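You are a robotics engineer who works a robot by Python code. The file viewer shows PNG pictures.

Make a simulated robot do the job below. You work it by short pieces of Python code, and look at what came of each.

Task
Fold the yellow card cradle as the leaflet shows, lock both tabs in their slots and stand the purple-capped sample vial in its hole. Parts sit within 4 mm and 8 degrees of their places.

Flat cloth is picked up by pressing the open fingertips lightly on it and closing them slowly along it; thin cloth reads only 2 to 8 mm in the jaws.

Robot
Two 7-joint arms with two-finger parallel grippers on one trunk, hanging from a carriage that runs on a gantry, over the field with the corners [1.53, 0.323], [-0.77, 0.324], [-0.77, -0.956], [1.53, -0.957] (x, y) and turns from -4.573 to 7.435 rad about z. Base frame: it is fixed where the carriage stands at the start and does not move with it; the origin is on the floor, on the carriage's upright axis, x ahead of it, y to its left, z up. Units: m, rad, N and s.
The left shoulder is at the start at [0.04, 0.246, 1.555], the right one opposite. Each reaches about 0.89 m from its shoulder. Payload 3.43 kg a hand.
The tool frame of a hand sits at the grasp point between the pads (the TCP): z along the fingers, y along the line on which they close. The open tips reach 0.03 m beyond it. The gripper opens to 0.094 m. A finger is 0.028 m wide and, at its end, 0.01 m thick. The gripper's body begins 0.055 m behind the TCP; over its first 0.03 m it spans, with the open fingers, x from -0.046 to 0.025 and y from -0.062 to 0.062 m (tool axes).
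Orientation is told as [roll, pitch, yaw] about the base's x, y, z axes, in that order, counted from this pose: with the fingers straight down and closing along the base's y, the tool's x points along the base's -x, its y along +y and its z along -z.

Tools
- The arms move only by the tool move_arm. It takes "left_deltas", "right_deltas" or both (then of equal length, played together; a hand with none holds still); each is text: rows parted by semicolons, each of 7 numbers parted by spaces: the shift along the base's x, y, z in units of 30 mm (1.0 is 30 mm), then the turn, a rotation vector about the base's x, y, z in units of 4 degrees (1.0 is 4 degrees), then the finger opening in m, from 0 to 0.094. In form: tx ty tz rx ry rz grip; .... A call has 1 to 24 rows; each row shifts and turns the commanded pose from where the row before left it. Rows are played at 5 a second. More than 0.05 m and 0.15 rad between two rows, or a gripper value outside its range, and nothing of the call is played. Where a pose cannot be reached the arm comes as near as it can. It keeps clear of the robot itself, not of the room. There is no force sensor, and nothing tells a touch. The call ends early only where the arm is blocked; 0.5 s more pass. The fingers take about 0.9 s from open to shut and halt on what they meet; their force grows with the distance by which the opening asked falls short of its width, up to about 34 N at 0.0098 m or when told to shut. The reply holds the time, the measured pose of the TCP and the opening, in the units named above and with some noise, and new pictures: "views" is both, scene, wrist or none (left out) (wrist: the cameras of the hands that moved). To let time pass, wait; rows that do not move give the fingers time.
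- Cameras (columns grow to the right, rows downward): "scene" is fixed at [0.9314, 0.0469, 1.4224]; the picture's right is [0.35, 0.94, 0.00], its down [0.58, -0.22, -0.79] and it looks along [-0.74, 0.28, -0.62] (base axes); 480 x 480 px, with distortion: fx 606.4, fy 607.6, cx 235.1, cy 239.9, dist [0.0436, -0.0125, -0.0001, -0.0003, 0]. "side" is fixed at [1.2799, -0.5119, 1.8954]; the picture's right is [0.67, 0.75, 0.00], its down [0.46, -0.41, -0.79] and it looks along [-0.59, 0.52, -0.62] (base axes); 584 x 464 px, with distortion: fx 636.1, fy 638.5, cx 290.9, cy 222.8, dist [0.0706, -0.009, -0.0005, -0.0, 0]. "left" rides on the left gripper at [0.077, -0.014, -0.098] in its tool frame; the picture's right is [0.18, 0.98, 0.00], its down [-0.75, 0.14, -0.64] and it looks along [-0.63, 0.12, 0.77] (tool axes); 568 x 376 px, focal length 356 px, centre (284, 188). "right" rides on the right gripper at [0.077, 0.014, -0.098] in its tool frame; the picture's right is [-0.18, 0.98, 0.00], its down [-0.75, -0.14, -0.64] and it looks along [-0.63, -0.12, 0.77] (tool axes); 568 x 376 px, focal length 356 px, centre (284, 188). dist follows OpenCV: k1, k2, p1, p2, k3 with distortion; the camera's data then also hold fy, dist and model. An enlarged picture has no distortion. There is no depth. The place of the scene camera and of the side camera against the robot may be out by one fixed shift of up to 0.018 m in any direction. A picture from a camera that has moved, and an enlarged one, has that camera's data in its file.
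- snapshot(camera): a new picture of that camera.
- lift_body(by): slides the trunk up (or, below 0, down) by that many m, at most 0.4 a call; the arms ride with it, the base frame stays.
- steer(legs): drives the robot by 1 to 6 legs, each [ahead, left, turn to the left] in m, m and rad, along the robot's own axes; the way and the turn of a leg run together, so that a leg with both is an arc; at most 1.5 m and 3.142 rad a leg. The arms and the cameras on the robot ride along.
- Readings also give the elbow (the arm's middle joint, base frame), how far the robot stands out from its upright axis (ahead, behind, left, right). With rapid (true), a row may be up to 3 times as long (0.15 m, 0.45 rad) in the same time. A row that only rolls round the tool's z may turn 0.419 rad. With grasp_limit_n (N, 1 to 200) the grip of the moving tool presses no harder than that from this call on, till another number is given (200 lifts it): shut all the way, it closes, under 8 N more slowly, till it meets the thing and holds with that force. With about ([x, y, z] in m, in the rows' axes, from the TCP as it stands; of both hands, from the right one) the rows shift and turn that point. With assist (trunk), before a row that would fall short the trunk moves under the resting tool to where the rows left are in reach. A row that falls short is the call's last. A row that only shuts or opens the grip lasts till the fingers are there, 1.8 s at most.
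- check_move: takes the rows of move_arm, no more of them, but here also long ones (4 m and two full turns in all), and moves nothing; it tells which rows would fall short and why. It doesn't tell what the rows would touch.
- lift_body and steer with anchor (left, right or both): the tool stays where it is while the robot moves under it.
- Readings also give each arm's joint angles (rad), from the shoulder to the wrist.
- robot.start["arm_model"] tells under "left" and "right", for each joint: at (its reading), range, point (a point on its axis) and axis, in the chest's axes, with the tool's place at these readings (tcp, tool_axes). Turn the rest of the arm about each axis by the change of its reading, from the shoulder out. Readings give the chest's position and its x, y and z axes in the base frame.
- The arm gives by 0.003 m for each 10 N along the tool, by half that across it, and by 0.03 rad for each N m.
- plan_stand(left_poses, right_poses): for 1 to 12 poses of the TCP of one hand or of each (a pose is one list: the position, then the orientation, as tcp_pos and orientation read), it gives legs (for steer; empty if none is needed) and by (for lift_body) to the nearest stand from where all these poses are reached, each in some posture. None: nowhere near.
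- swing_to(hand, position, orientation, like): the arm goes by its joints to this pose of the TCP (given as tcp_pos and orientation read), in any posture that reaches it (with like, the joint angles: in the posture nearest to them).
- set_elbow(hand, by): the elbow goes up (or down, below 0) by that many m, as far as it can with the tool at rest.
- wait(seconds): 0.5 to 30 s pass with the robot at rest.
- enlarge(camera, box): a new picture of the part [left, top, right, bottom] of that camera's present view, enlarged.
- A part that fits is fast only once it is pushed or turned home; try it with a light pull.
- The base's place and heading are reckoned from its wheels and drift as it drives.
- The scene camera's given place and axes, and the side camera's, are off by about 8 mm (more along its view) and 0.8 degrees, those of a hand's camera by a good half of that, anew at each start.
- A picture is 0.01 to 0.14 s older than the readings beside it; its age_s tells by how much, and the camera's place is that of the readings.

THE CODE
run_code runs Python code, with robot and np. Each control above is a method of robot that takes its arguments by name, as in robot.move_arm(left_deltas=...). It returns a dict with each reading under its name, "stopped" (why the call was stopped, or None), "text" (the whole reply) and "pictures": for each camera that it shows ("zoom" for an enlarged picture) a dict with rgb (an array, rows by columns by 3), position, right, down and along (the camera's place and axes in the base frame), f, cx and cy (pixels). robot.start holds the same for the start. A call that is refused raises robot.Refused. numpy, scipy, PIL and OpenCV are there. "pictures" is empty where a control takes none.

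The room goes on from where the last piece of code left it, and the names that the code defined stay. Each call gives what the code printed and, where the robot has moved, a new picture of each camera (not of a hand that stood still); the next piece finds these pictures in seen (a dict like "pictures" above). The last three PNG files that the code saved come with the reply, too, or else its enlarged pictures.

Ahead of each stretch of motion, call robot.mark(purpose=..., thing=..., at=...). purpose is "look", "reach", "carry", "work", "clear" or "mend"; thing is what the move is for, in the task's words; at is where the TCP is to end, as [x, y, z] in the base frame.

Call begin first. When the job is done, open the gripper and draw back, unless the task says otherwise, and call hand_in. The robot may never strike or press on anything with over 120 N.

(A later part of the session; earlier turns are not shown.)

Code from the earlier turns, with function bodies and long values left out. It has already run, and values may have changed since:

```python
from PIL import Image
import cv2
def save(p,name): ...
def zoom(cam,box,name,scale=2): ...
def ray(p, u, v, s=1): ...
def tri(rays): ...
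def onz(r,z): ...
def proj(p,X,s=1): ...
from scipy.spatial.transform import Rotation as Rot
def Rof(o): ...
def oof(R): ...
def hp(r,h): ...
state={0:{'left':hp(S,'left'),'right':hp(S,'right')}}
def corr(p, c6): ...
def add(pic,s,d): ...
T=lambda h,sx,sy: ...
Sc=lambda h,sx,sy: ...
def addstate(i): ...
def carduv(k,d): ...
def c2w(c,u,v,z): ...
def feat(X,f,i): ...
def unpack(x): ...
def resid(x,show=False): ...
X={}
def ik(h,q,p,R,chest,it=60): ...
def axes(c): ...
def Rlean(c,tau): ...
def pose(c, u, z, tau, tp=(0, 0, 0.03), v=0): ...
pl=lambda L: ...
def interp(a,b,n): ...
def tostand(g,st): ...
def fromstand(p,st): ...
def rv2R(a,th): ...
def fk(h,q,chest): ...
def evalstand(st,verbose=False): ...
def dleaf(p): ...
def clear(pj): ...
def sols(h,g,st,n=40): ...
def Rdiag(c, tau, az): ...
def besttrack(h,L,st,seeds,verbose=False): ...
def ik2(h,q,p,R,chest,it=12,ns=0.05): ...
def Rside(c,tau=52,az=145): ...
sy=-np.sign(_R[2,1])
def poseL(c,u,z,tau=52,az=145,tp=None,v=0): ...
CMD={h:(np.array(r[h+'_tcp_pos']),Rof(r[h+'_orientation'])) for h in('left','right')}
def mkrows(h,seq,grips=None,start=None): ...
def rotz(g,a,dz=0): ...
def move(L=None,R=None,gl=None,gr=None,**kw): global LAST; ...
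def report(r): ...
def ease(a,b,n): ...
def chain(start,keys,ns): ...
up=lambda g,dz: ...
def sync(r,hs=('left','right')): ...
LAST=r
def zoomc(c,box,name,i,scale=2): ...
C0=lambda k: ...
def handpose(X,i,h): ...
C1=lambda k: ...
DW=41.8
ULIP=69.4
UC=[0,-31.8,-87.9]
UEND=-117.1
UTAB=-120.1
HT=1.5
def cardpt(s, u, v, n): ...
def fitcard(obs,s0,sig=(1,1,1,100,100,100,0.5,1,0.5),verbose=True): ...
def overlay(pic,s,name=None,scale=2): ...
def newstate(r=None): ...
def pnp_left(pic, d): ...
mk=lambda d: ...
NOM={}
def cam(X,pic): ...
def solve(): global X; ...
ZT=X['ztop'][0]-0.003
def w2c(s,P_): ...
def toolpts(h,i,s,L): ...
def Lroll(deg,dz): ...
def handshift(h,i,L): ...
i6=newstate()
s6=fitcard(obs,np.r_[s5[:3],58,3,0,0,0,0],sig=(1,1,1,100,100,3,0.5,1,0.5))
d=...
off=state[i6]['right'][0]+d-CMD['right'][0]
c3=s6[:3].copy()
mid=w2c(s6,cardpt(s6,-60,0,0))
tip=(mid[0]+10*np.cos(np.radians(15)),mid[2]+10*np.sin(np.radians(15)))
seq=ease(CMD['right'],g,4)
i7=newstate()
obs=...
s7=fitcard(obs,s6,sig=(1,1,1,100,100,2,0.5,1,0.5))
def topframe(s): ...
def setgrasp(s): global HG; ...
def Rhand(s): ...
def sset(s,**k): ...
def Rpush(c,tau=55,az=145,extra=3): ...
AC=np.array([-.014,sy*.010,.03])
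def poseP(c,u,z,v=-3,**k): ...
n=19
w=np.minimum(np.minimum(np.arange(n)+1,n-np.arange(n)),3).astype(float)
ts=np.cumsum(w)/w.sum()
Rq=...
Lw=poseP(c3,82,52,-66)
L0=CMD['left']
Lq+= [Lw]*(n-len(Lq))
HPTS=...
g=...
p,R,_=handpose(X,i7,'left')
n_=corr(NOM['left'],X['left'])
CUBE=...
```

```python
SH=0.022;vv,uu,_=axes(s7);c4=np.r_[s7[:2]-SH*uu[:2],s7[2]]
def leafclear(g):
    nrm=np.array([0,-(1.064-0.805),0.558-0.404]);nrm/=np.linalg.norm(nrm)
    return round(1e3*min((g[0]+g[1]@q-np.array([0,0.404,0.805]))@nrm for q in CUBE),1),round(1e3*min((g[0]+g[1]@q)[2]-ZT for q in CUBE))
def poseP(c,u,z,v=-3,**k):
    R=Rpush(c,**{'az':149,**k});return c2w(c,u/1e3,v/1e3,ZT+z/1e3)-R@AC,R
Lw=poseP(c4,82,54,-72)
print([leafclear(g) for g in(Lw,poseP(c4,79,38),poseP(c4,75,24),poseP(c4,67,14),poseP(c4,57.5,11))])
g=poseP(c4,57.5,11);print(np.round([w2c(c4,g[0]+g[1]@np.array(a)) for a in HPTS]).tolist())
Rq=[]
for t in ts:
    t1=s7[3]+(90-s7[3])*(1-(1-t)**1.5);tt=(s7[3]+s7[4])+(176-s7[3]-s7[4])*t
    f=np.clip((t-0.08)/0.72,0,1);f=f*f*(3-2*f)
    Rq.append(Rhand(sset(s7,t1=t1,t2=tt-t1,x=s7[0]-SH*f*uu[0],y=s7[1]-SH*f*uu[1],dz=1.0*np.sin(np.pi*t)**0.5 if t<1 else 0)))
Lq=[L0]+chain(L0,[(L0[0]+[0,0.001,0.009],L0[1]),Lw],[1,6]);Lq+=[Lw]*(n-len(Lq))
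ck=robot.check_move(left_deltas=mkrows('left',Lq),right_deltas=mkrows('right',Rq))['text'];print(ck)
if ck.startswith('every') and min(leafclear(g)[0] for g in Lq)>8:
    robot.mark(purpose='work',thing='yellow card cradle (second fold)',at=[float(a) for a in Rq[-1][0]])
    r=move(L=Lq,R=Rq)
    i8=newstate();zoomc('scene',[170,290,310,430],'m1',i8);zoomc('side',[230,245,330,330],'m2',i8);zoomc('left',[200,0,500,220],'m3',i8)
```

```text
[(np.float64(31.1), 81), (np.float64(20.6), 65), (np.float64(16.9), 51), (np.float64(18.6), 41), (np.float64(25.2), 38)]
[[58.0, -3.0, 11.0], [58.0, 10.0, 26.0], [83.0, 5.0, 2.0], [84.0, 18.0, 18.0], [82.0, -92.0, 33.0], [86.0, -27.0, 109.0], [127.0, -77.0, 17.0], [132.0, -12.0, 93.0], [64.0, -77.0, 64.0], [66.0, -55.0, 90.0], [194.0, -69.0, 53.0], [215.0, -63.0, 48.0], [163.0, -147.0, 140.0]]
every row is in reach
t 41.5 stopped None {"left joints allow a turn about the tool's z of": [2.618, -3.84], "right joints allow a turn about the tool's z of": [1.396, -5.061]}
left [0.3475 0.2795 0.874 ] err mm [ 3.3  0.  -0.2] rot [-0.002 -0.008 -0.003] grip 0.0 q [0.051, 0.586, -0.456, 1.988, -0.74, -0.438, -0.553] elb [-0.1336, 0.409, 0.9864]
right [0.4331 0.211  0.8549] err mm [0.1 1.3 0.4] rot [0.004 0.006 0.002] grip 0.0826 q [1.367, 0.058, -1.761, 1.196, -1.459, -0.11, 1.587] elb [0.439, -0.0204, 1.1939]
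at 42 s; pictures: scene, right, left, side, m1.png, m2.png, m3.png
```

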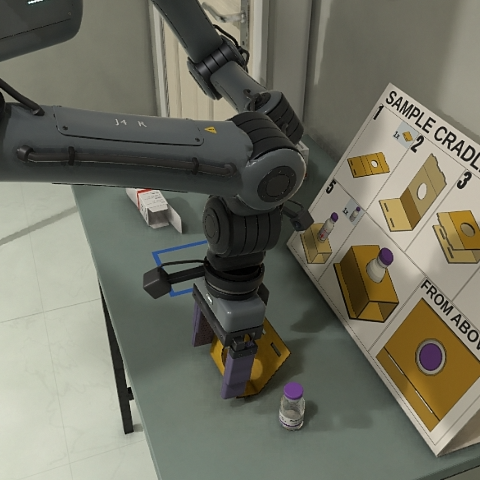

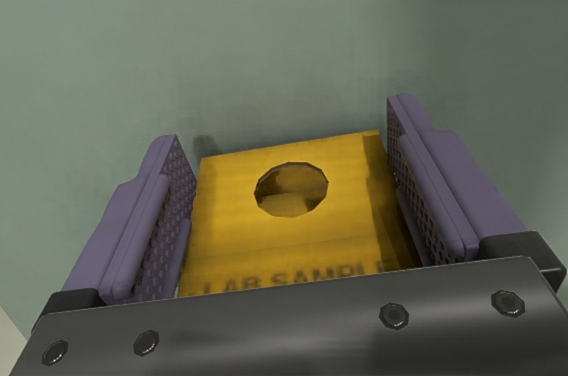

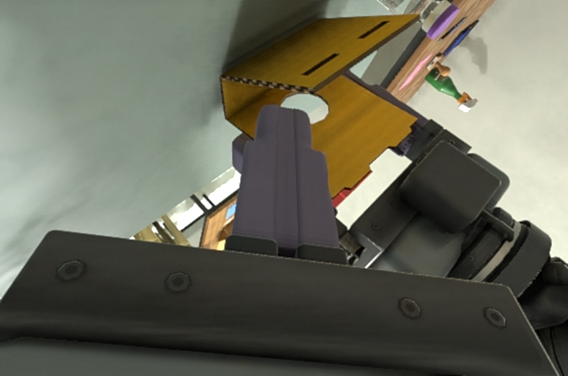

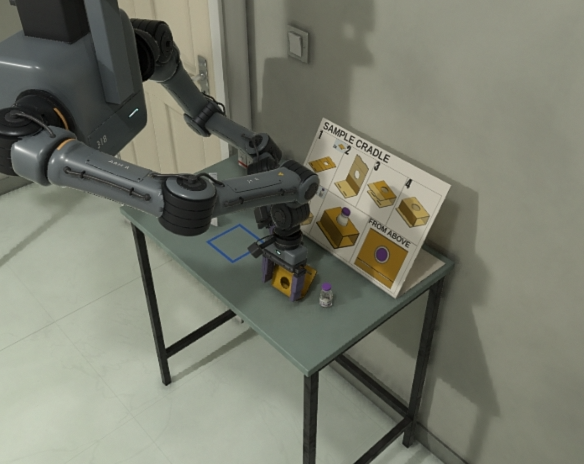

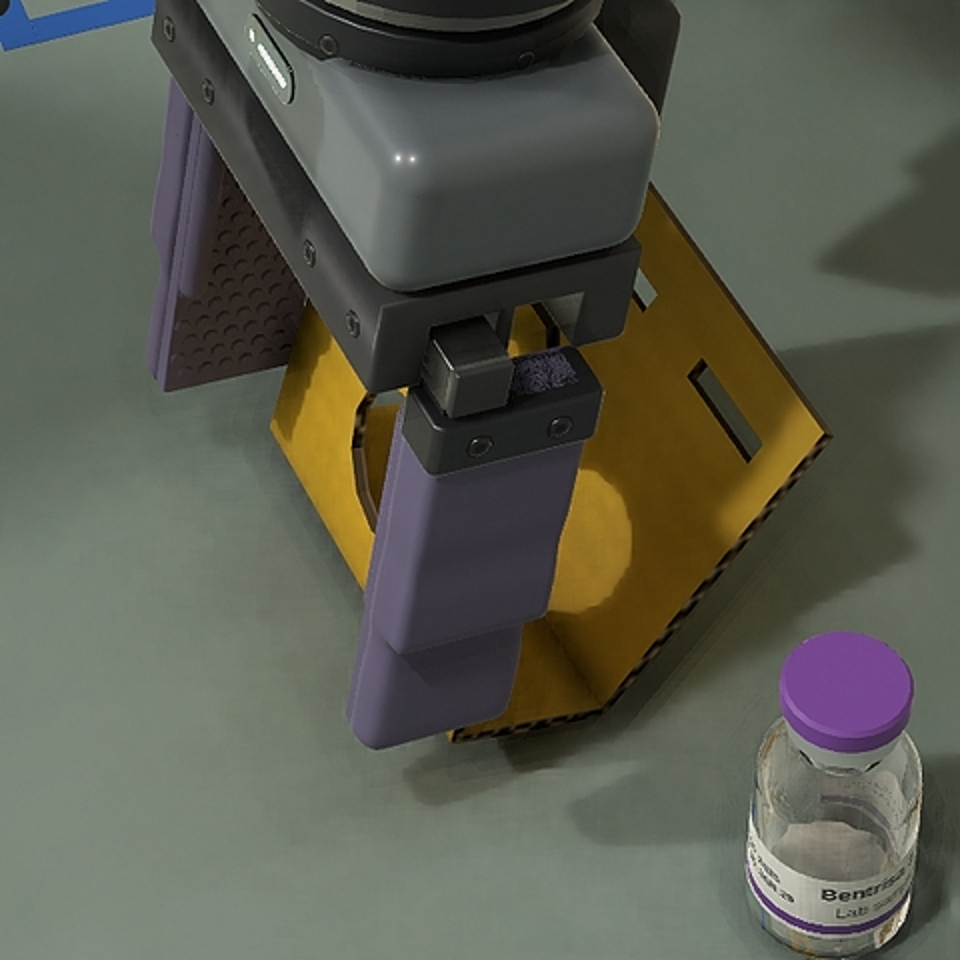

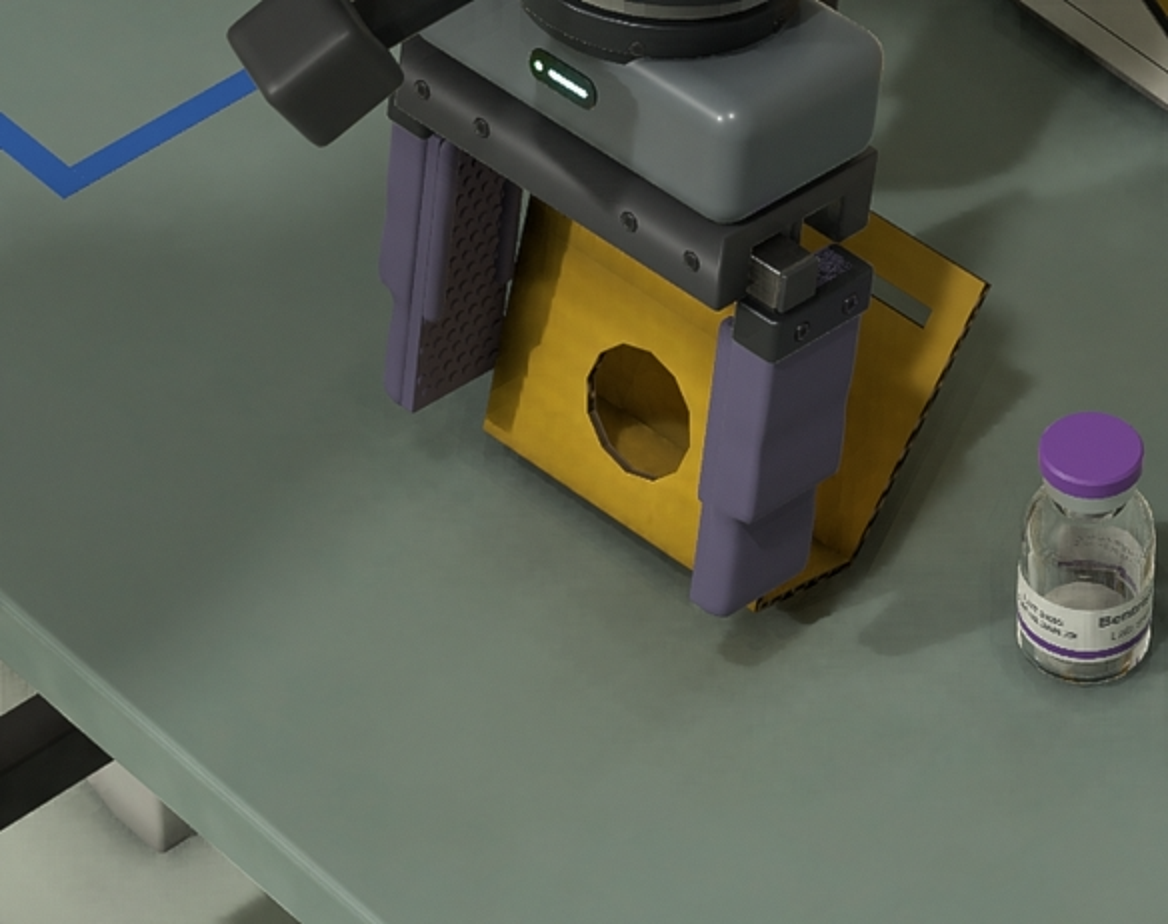

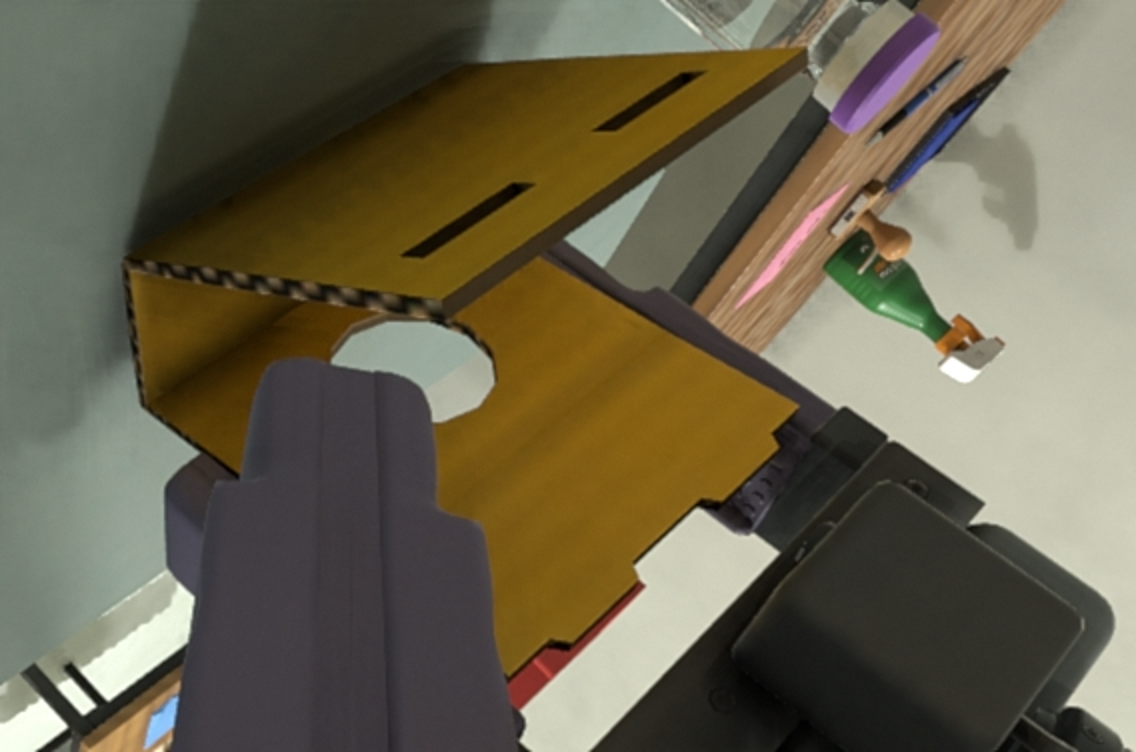

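```python
obs=[('m1',(ULIP,DW,0),(828,436)),('m1',(57.9,9.1,1),(703,359)),('m1',(53.5,32.9,1),(748,464)),('m1',(0,DW,0),(604,710)),('m1',(UC[1],DW,0),(455,738)),('m1',(UC[1],-DW,-1),(271,430)),
('m2',(ULIP,DW,0),(988,286)),('m2',(0,DW,0),(851,562)),('m2',(UC[1],DW,0),(756,606)),('m2',(UC[1],-DW,-1),(485,428)),('m2',(-60,0,-1),(638,412)),
('m3',(ULIP,DW,-1),(806,47)),('m3',(ULIP,-DW,-1),(441,300)),('m3',(0,-DW,0),(126,262)),('m3',(UC[1],-DW,0),(145,405)),('m3',(UEND,DW,1),(797,405)),('m3',(UTAB,11.9,1),(701,499)),('m3',(UTAB,-11.9,1),(638,583))]
s8=fitcard(obs,[.435,.22,.08,60,90,0,50,-50,0],sig=(1,1,1,100,100,30,100,100,3));overlay('m1',s8);overlay('m2',s8);overlay('m3',s8)
print('profile u,z in frame c4',[np.round(w2c(c4,cardpt(s8,u,0,0))[[0,2]],1).tolist() for u in(ULIP,0,UC[1],UC[2],UTAB)])
print('right finger',np.round(toolpts('right',i8,c4,[(-.014,.042,.03),(.014,.042,.03),(-.014,.042,-.055),(.014,.042,-.055)]),1).tolist())
```

```text
card [  0.4313   0.2204   0.0682  65.2252  90.9725   3.6583  54.7875 -50.9773   0.1182] 
  +- [0.0004 0.0004 0.0068 1.065  2.4516 5.7905 0.4869 0.5673 0.4431]
  res [[1, 0], [0, 1], [0, 1], [1, -1], [-1, 0], [3, 0], [1, -1], [1, -1], [0, 2], [2, 2], [-1, -1], [-4, 4], [-3, 2], [-5, 5], [-6, 7], [-1, 3], [19, 3], [1, -4]]
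profile u,z in frame c4 [[110.0, 55.7], [66.3, 1.8], [35.5, 9.6], [50.2, 63.8], [60.6, 94.2]]
right finger [[41.6, -41.8, 23.8], [13.9, -41.7, 27.9], [54.1, -41.2, 107.8], [26.4, -41.1, 112.0]]
at 42 s; pictures: m1o.png, m2o.png, m3o.png
```

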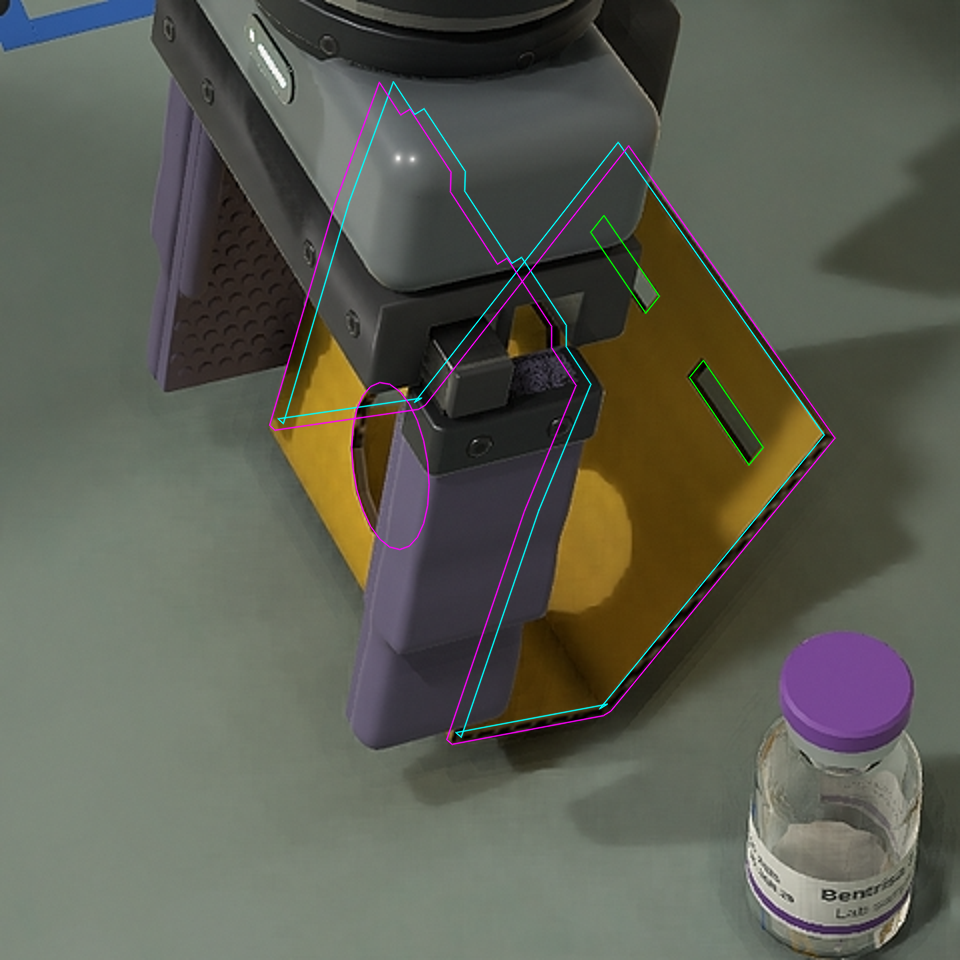

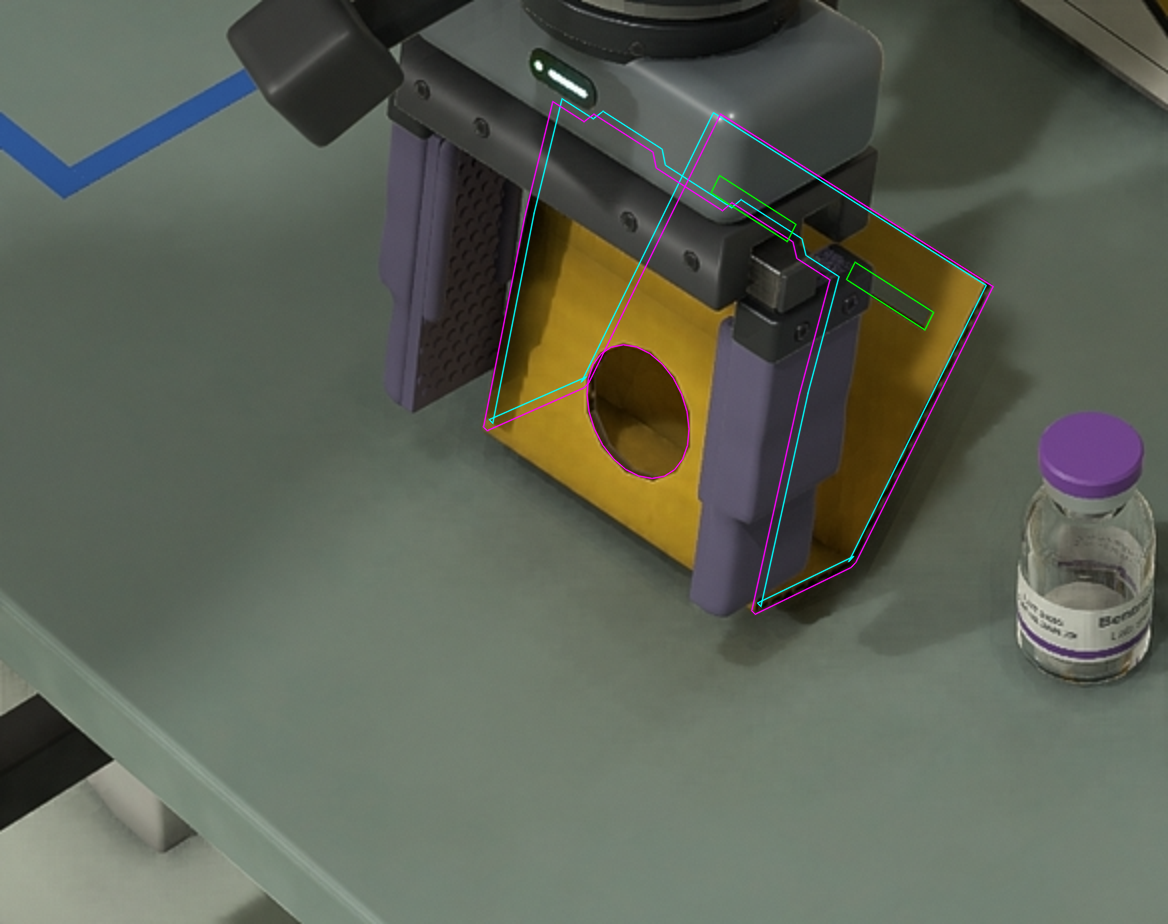

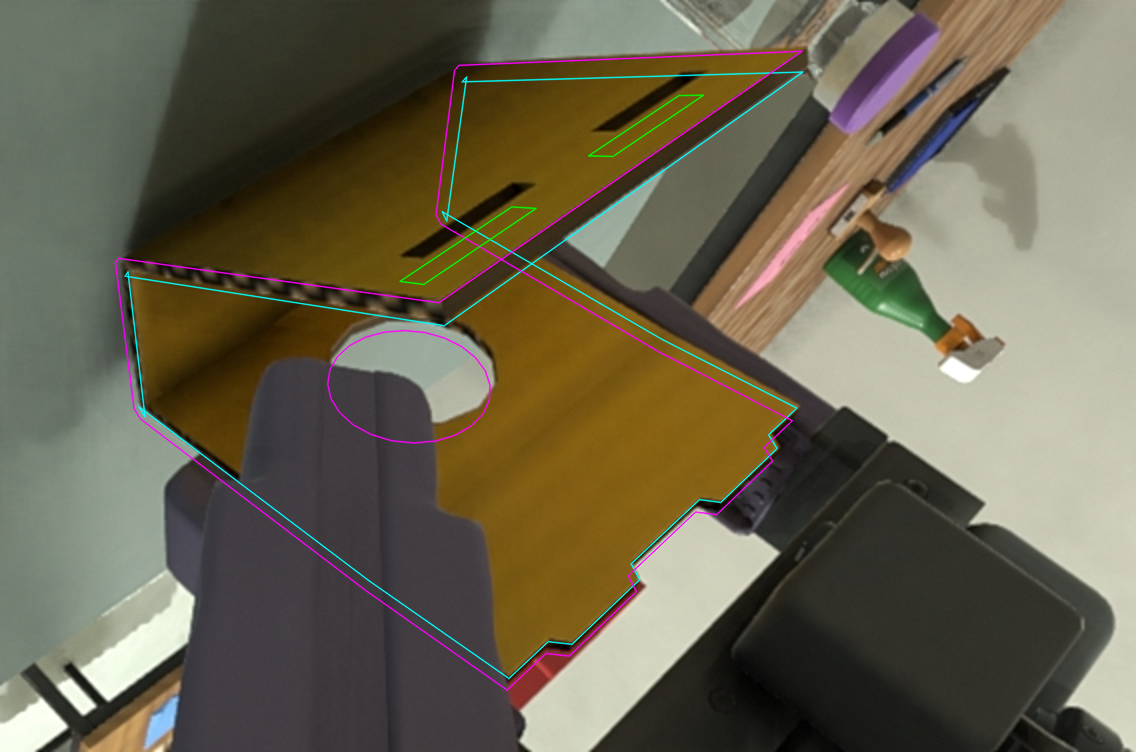

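```python
def placed(s,t2,pitch,y1,z1,**k):
    # same card, crease 1 at world y1 and z1 mm over the table
    q=sset(s,t2=t2,pitch=pitch,roll=0,**k);p1=cardpt(q,0,0,0);vv,uu,_=axes(q)
    q[:2]+=uu[:2]*(y1-p1[1])/uu[1];q[6]+=z1-(p1[2]-ZT)*1e3;return q
setgrasp(s8)
print(cardpt(s8,0,0,0))
for y1,pt in((0.205,-8),(0.19,-8),(0.19,-12),(0.18,-12)):
    A=placed(s8,66,-25,0.238,2.5);B=placed(s8,66,pt,y1,2.5)
    Rq=chain(CMD['right'],[Rhand(A),Rhand(B)],[3,6])
    Lr=poseP(c4,95,100,-112)
    Lq=ease(CMD['left'],Lr,5);Lq+=[Lr]*(len(Rq)-5)
    print(y1,pt,leafclear(Lr),Rq[-1][0],robot.check_move(left_deltas=mkrows('left',Lq),right_deltas=mkrows('right',Rq))['text'])
    st=(0,0,0.516,-0.284);chest=np.array([0,0,1.27]);q=np.array(LAST['right_joint angles'])
    for g in Rq: gg=tostand(g,st);q,e=ik2('right',q,gg[0],gg[1],chest,10)
    print(np.round(q,2),e)
```

```text
[0.4297 0.2449 0.8015]
0.205 -8 (np.float64(46.3), 127) [0.4338 0.1976 0.8732] every row is in reach
[ 1.62 -0.31 -2.4   1.01 -1.35  0.56  1.66] 7.765805102720426e-16
0.19 -8 (np.float64(46.3), 127) [0.4348 0.1826 0.8732] every row is in reach
[ 1.64 -0.26 -2.38  1.11 -1.33  0.53  1.7 ] 2.718517535112783e-16
0.19 -12 (np.float64(46.3), 127) [0.4352 0.1776 0.8725] every row is in reach
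[ 1.67 -0.17 -2.32  1.23 -1.27  0.44  1.76] 2.3490807712108e-16
0.18 -12 (np.float64(46.3), 127) [0.4359 0.1676 0.8725] every row is in reach
[ 1.68 -0.14 -2.32  1.28 -1.26  0.43  1.78] 5.44134552180183e-16
at 42 s; pictures: scene, side
```

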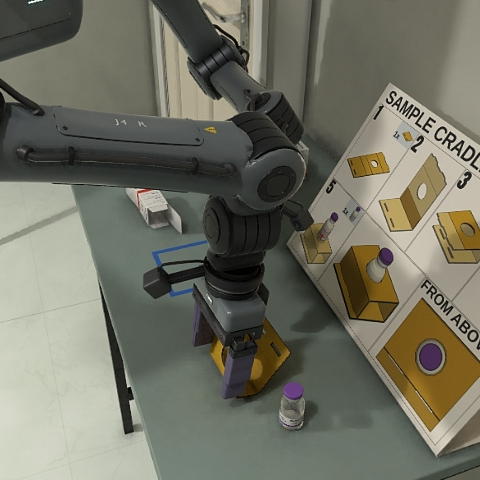

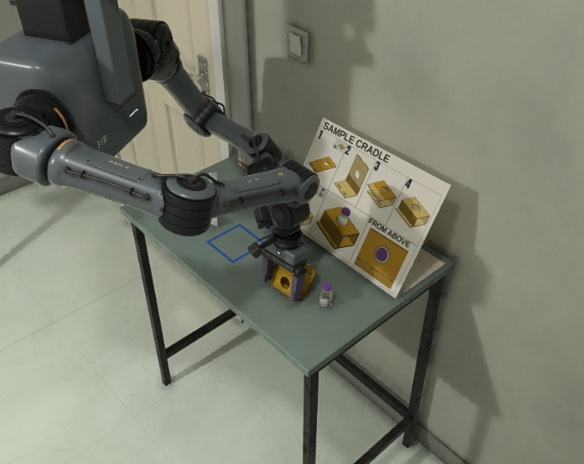

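```python
A=placed(s8,66,-25,0.236,2.5);B=placed(s8,66,-9,0.195,2.5)
Rq=chain(CMD['right'],[Rhand(A),Rhand(B)],[3,6])
Lq=ease(CMD['left'],Lr,5);Lq+=[Lr]*(len(Rq)-5)
robot.mark(purpose='mend',thing='yellow card cradle (stand it on its base)',at=[float(a) for a in Rq[-1][0]])
r=move(L=Lq,R=Rq)
i9=newstate();zoomc('scene',[170,290,310,430],'n1',i9);zoomc('side',[230,245,330,330],'n2',i9);zoomc('left',[120,0,420,220],'n3',i9)
overlay('n1',B,'n1');overlay('n2',B,'n2');overlay('n3',B,'n3')
```

```text
t 43.8 stopped None {"left joints allow a turn about the tool's z of": [2.793, -3.491], "right joints allow a turn about the tool's z of": [1.396, -4.887]}
left [0.305  0.2906 0.9196] err mm [ 1.7  1.5 -0.6] rot [-0.002 -0.008 -0.003] grip 0.0 q [-0.021, 0.707, -0.342, 2.19, -0.829, -0.433, -0.387] elb [-0.1685, 0.4303, 1.0036]
right [0.4325 0.1877 0.8737] err mm [-2.1  1.4  0.6] rot [ 0.    -0.001 -0.001] grip 0.0826 q [1.559, -0.206, -2.196, 1.037, -1.48, 0.351, 1.611] elb [0.3926, 0.0453, 1.2457]
at 44 s; pictures: scene, right, left, side, n1.png, n2.png, n3.png
```

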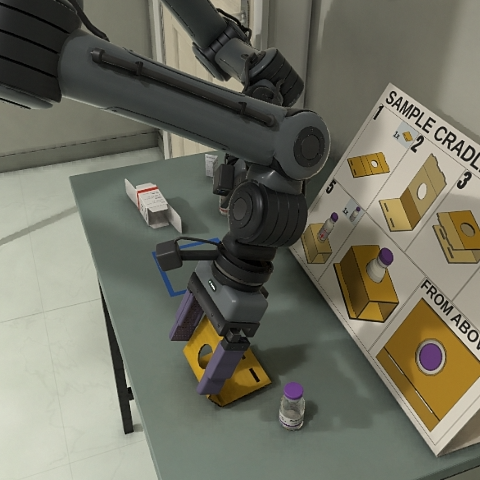

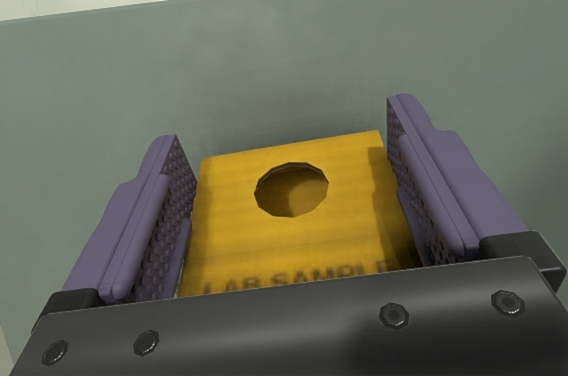

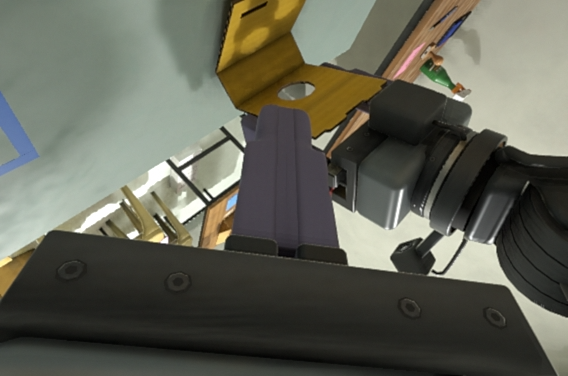

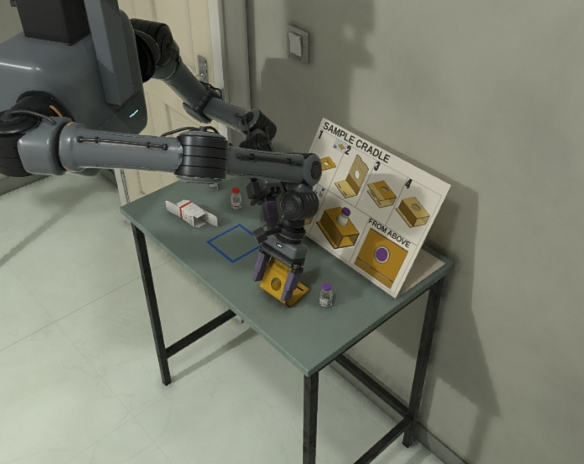

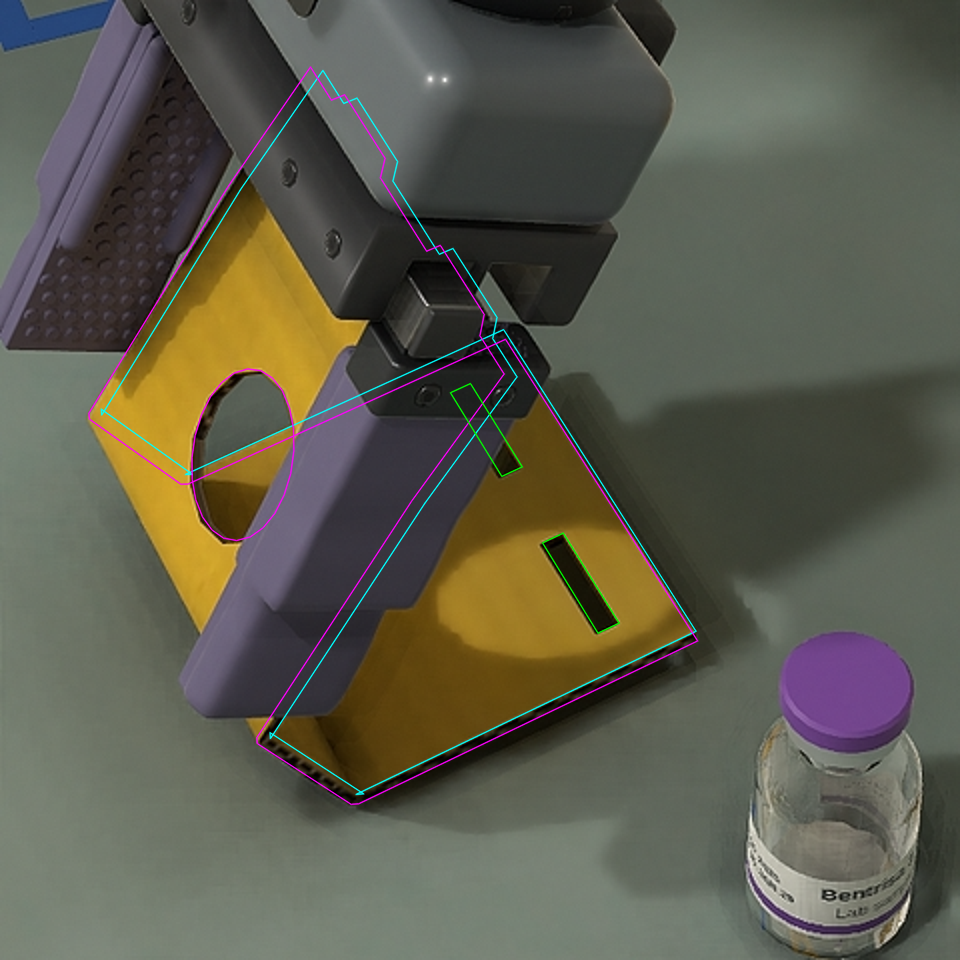

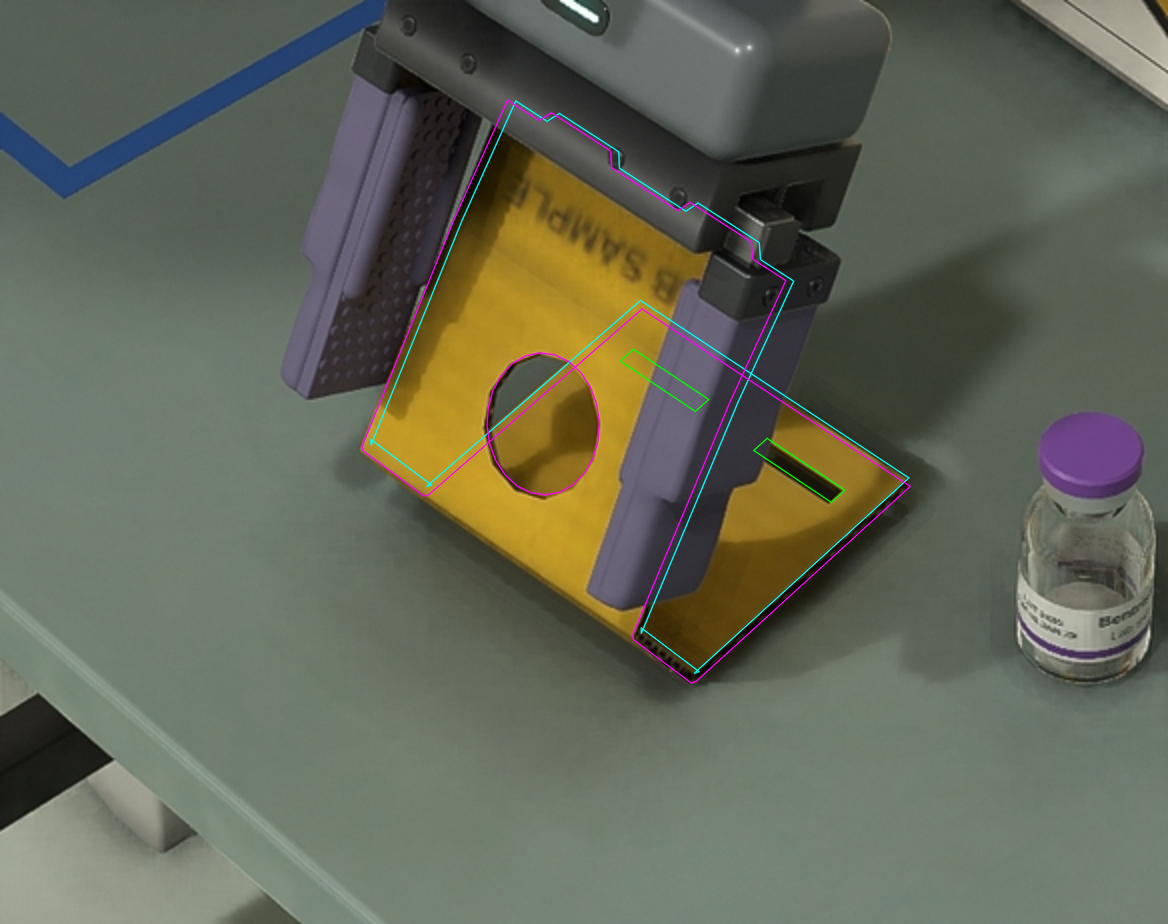

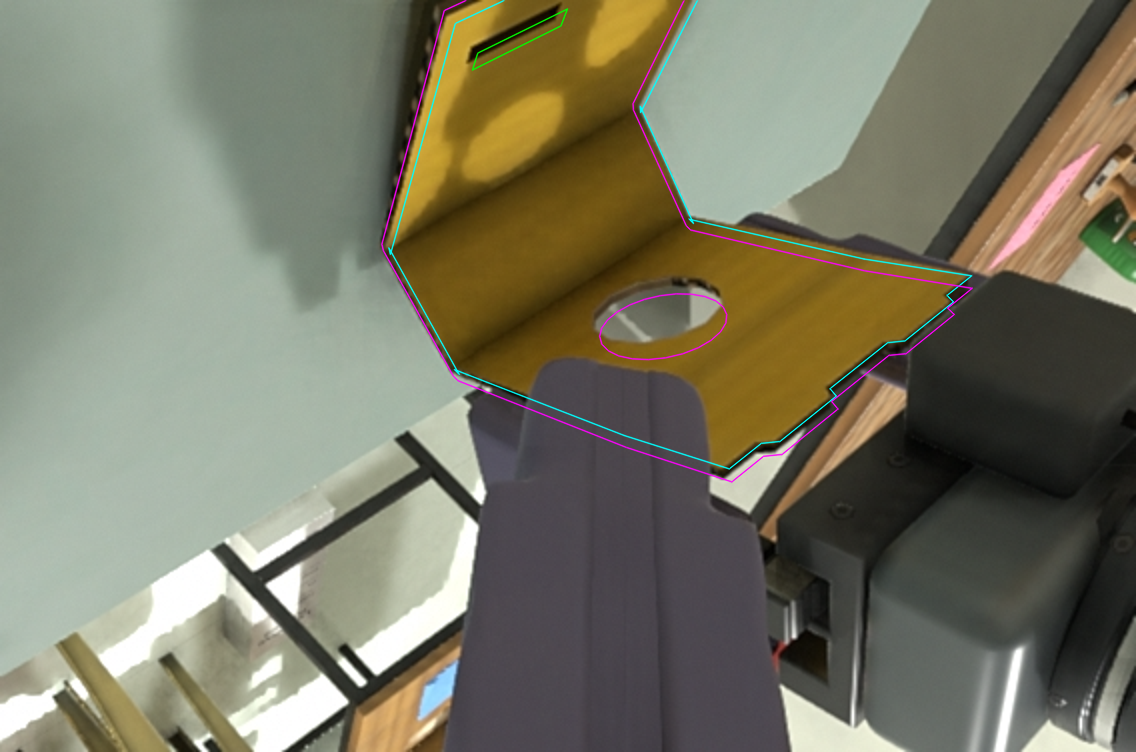

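```python
def Rstr(c,tau,roll=90):
    return Rlean(c,tau)@Rot.from_euler('z',roll,degrees=True).as_matrix()
def poseS(c,u,z,tau,roll=90,v=0):
    R=Rstr(c,tau,roll);return c2w(c,u/1e3,v/1e3,ZT+z/1e3)-R@np.array([0,0,.03]),R
print(Rstr(np.zeros(3),0))
def cardcloud(s):
    return np.array([cardpt(s,u,v,0) for u in np.r_[np.linspace(ULIP,0,15),np.linspace(-1,UTAB,61)] for v in np.linspace(-DW,DW,15)])
def handdist(g,gap,cl):
    q=(cl-g[0])@g[1];q[:,1]=np.abs(q[:,1]);d=[]
    for lo,hi in(((-.014,gap/2,0.003),(.014,gap/2+.011,.03)),((-.016,gap/2,-.055),(.016,gap/2+.017,.004)),((-.025,0,-.11),(.025,.062,-.055)),((-.046,0,-.095),(0,.018,-.055))):
        d.append(np.linalg.norm(np.maximum(0,np.maximum(np.array(lo)-q,q-np.array(hi))),axis=1).min())
    return round(float(min(d))*1e3-HT,1)
sR=placed(s8,66,0,0.195,1.5);c5=np.r_[cardpt(sR,0,0,0)[:2],sR[2]];cl=cardcloud(sR)
print(np.round(w2c(c5,CMD['right'][0]+CMD['right'][1]@[0,0,.03])))
keys=[poseS(c5,-26,66,12,0),poseS(c5,-24,90,-4,20),poseS(c5,-13,100,-18,55),poseS(c5,-4,96,-27,80),poseS(c5,1,88,-30,90)]
Rq=chain(CMD['right'],keys,[3,4,5,4,2])
print([handdist(g,.094,cl) for g in Rq])
print(robot.check_move(right_deltas=mkrows('right',Rq,0.094))['text'])
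fut=[poseS(c5,27,43,-30),poseS(c5,18,17,5),poseS(c5,25,35,-49),poseS(c5,28,9,0)]
print(robot.check_move(right_deltas=mkrows('right',chain(CMD['right'],[keys[0],keys[2],keys[4]]+fut,[1,3,2,2,4,6,6]),0.094))['text'])
```

```text
[[-1. -0.  0.]
 [-0.  1.  0.]
 [ 0.  0. -1.]]
[-22.   1.  46.]
[8.8, 14.1, 19.9, 20.5, 21.5, 22.6, 24.0, 21.0, 19.1, 18.2, 18.4, 21.3, 21.7, 21.9, 22.0, 21.9, 18.5, 15.3]
every row is in reach
right hand would fall short: row 11, 12, 13, 24 (row 11: joint 5, 7 at its end (1 is at the shoulder); short by 0.002 m and 0.087 rad; another posture of the arm reaches the last pose; with assist the robot looks for a place from which the rows are in reach)
at 44 s; pictures: scene, side
```

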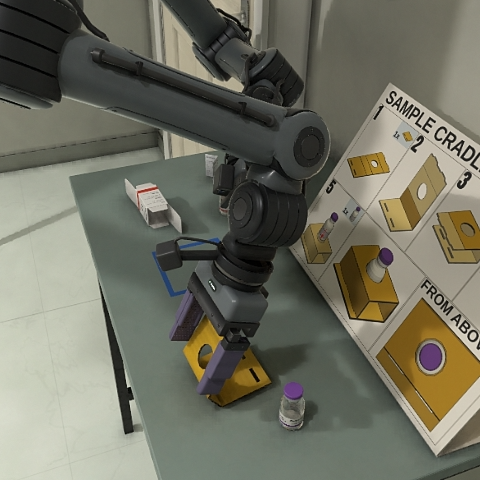

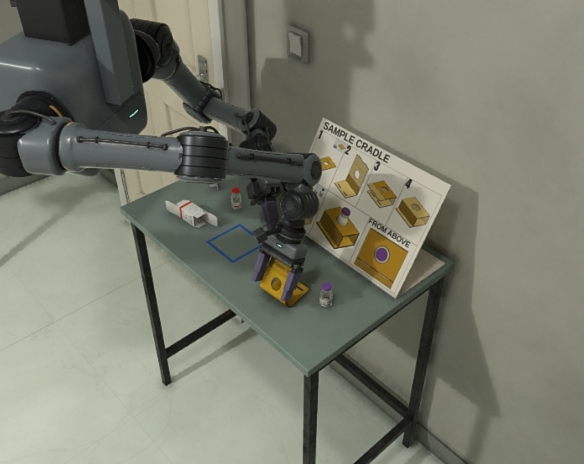

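```python
st=(0,0,0.516,-0.284)
for g in(fut[2],fut[0],fut[3]):
    o=sols('right',g,st,120);o.sort(key=lambda a:a[2][2]);print('--')
    for m,c,q,pj in o[::max(1,len(o)//9)]: print('  m %.2f'%m,np.round(q,2),np.round(pj[3],3))
for ns in([1,3,2,2,7,4,4],[1,3,2,2,4,4,8]):
    print(robot.check_move(right_deltas=mkrows('right',chain(CMD['right'],[keys[0],keys[2],keys[4]]+fut,ns),0.094))['text'])
```

```text
--
  m 0.02 [ 1.52  0.6  -2.36  1.82  0.1  -0.17  2.99] [ 0.494 -0.2    1.232]
  m 0.29 [ 1.09  0.77 -1.74  1.82 -0.28 -0.19  2.71] [ 0.464 -0.266  1.143]
  m 0.46 [ 0.78  0.76 -1.31  1.81 -0.51 -0.24  2.54] [ 0.428 -0.284  1.086]
  m 0.52 [ 0.66  0.73 -1.15  1.8  -0.59 -0.27  2.48] [ 0.411 -0.286  1.064]
  m 0.60 [ 0.55  0.69 -0.98  1.79 -0.68 -0.31  2.41] [ 0.391 -0.285  1.041]
  m 0.60 [ 0.36  0.55 -0.68  1.77 -0.86 -0.4   2.27] [ 0.346 -0.272  0.999]
  m 0.54 [ 0.31  0.5  -0.58  1.76 -0.93 -0.44  2.22] [ 0.33  -0.264  0.986]
  m 0.40 [ 0.21  0.35 -0.38  1.74 -1.07 -0.54  2.11] [ 0.292 -0.238  0.961]
  m 0.33 [ 0.18  0.27 -0.28  1.73 -1.14 -0.6   2.05] [ 0.272 -0.221  0.951]
  m 0.03 [ 0.12 -0.12  0.13  1.67 -1.43 -0.9   1.81] [ 0.199 -0.126  0.939]
--
  m 0.00 [ 1.83  0.25 -2.57  1.82 -0.12 -0.12 -2.82] [ 0.475 -0.092  1.33 ]
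  m 0.08 [ 1.74  0.36 -2.41  1.81 -0.27 -0.14 -2.93] [ 0.487 -0.122  1.303]
  m 0.00 [ 1.25  0.6  -1.7   1.78 -0.77 -0.29  3.  ] [ 0.482 -0.2    1.173]
  m 0.22 [ 0.85  0.56 -1.14  1.73 -1.08 -0.47  2.78] [ 0.438 -0.213  1.081]
  m 0.26 [ 0.69  0.48 -0.9   1.71 -1.21 -0.58  2.69] [ 0.409 -0.207  1.042]
  m 0.17 [ 0.6   0.42 -0.76  1.69 -1.29 -0.66  2.63] [ 0.388 -0.199  1.021]
  m 0.13 [ 0.56  0.38 -0.69  1.69 -1.34 -0.7   2.6 ] [ 0.376 -0.193  1.01 ]
  m 0.00 [ 0.46  0.25 -0.48  1.66 -1.47 -0.84  2.51] [ 0.34  -0.17   0.984]
  m 0.01 [ 0.23 -0.29 -0.32  1.66  1.46 -1.74 -0.62] [ 0.192 -0.051  0.963]
  m 0.03 [ 0.11 -0.38 -0.21  1.76  0.9  -1.66 -0.23] [ 0.149 -0.048  0.963]
--
  m 0.00 [ 1.8  -0.15 -2.57  1.46 -0.56  0.32 -2.6 ] [0.41  0.026 1.321]
  m 0.21 [ 1.68 -0.01 -2.33  1.42 -0.83  0.21 -2.79] [ 0.437 -0.003  1.285]
  m 0.00 [ 1.48  0.11 -1.99  1.35 -1.14  0.   -3.  ] [ 0.453 -0.035  1.226]
  m 0.00 [ 1.48  0.11 -1.98  1.35 -1.14 -0.   -3.  ] [ 0.454 -0.035  1.225]
  m 0.12 [ 0.43 -0.07 -0.73  1.43  0.81 -1.89  0.36] [ 0.273 -0.076  0.973]
  m 0.16 [ 0.34 -0.12 -0.55  1.49  0.3  -1.85  0.71] [ 0.247 -0.079  0.963]
  m 0.16 [ 0.31 -0.16 -0.44  1.5  -0.02 -1.84  0.93] [ 0.234 -0.074  0.962]
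  m 0.16 [ 0.3  -0.17 -0.4   1.5  -0.13 -1.84  1.01] [ 0.231 -0.071  0.962]
  m 0.12 [ 0.31 -0.28 -0.18  1.44 -0.75 -1.88  1.43] [ 0.219 -0.044  0.971]
  m 0.09 [ 0.33 -0.32 -0.11  1.41 -0.91 -1.9   1.54] [ 0.218 -0.035  0.976]
  m 0.04 [ 0.36 -0.36 -0.02  1.36 -1.11 -1.94  1.69] [ 0.218 -0.02   0.984]
  m 0.01 [ 0.37 -0.39  0.03  1.33 -1.22 -1.97  1.76] [ 0.218 -0.012  0.989]
right hand would fall short: row 13, 14, 15, 16, 23 (row 13: joint 5, 7 at its end (1 is at the shoulder); short by 0.002 m and 0.07 rad; another posture of the arm reaches the last pose; with assist the robot looks for a place from which the rows are in reach)
right hand would fall short: row 11, 12, 13, 24 (row 11: joint 5, 7 at its end (1 is at the shoulder); short by 0.002 m and 0.087 rad; another posture of the arm reaches the last pose; with assist the robot looks for a place from which the rows are in reach)
at 44 s; pictures: scene, side
```

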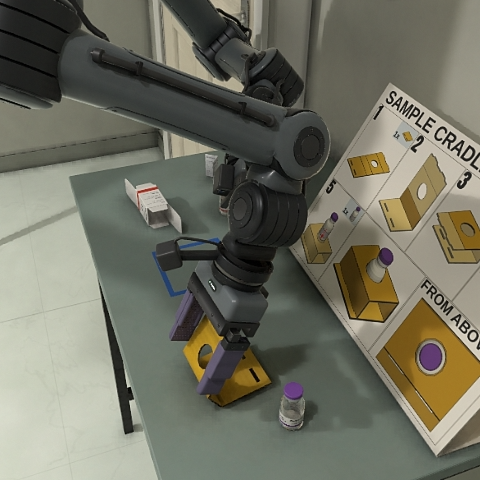

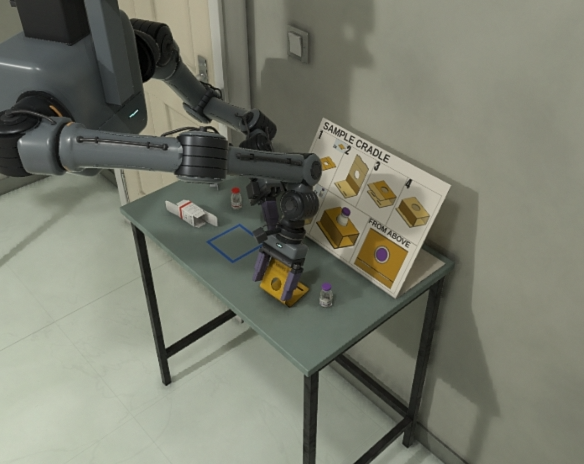

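```python
def poseS(c,u,z,tau,roll=-90,v=0):
    R=Rstr(c,tau,roll);return c2w(c,u/1e3,v/1e3,ZT+z/1e3)-R@np.array([0,0,.03]),R
keys=[poseS(c5,-26,66,12,0),poseS(c5,-24,90,-4,-20),poseS(c5,-13,100,-18,-55),poseS(c5,-4,96,-27,-80),poseS(c5,1,88,-30,-90)]
Rq=chain(CMD['right'],keys,[3,4,5,4,2]);dd=[handdist(g,.094,cl) for g in Rq];print(dd)
fut=[poseS(c5,27,43,-30),poseS(c5,18,17,5),poseS(c5,25,35,-49),poseS(c5,28,9,0)]
ck=robot.check_move(right_deltas=mkrows('right',chain(CMD['right'],[keys[0],keys[2],keys[4]]+fut,[1,3,2,2,4,6,6]),0.094))['text'];print(ck)
if ck.startswith('every') and min(dd)>5:
    robot.mark(purpose='clear',thing='yellow card cradle',at=[float(a) for a in CMD['right'][0]])
    r=move(R=[CMD['right']],gr=0.094)
    robot.mark(purpose='reach',thing='yellow card cradle (first wall and tab end)',at=[float(a) for a in fut[0][0]])
    if r['right_grip_width']>0.092:
        r=move(R=Rq,gr=0.094)
    i10=newstate();zoomc('scene',[165,280,315,430],'p1',i10);zoomc('side',[230,245,330,330],'p2',i10);zoomc('left',[120,0,420,220],'p3',i10)
    overlay('p1',sR,'p1');overlay('p2',sR,'p2');overlay('p3',sR,'p3')
```

```text
[8.8, 14.1, 19.9, 20.5, 21.5, 22.6, 24.0, 21.0, 19.1, 18.2, 18.4, 21.3, 21.7, 21.9, 22.0, 21.9, 18.5, 15.3]
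every row is in reach
t 44.5 stopped None {"right joints allow a turn about the tool's z of": [1.396, -4.887]}
left [0.3049 0.2902 0.9192] err mm [ 1.6  1.1 -1. ] rot [-0.001 -0.006 -0.004] grip 0.0 q [-0.021, 0.707, -0.342, 2.19, -0.827, -0.433, -0.387] elb [-0.1685, 0.4303, 1.0036]
right [0.4327 0.1875 0.8737] err mm [-1.9  1.2  0.6] rot [ 0.    -0.001 -0.001] grip 0.0939 q [1.56, -0.208, -2.197, 1.037, -1.48, 0.353, 1.611] elb [0.3926, 0.0453, 1.2457]
t 48.7 stopped None {"right joints allow a turn about the tool's z of": [3.142, -3.316]}
left [0.3051 0.2907 0.9195] err mm [ 1.8  1.6 -0.7] rot [-0.001 -0.006 -0.004] grip 0.0 q [-0.017, 0.709, -0.34, 2.196, -0.834, -0.435, -0.377] elb [-0.1683, 0.43, 1.002]
right [0.4341 0.1819 0.9135] err mm [ 0.1  0.9 -0.2] rot [-0.    -0.003 -0.002] grip 0.0939 q [1.705, 0.579, -2.159, 1.946, -0.531, -0.161, 0.124] elb [0.4931, -0.1953, 1.2876]
at 49 s; pictures: scene, right, side, p1.png, p2.png, p3.png
```

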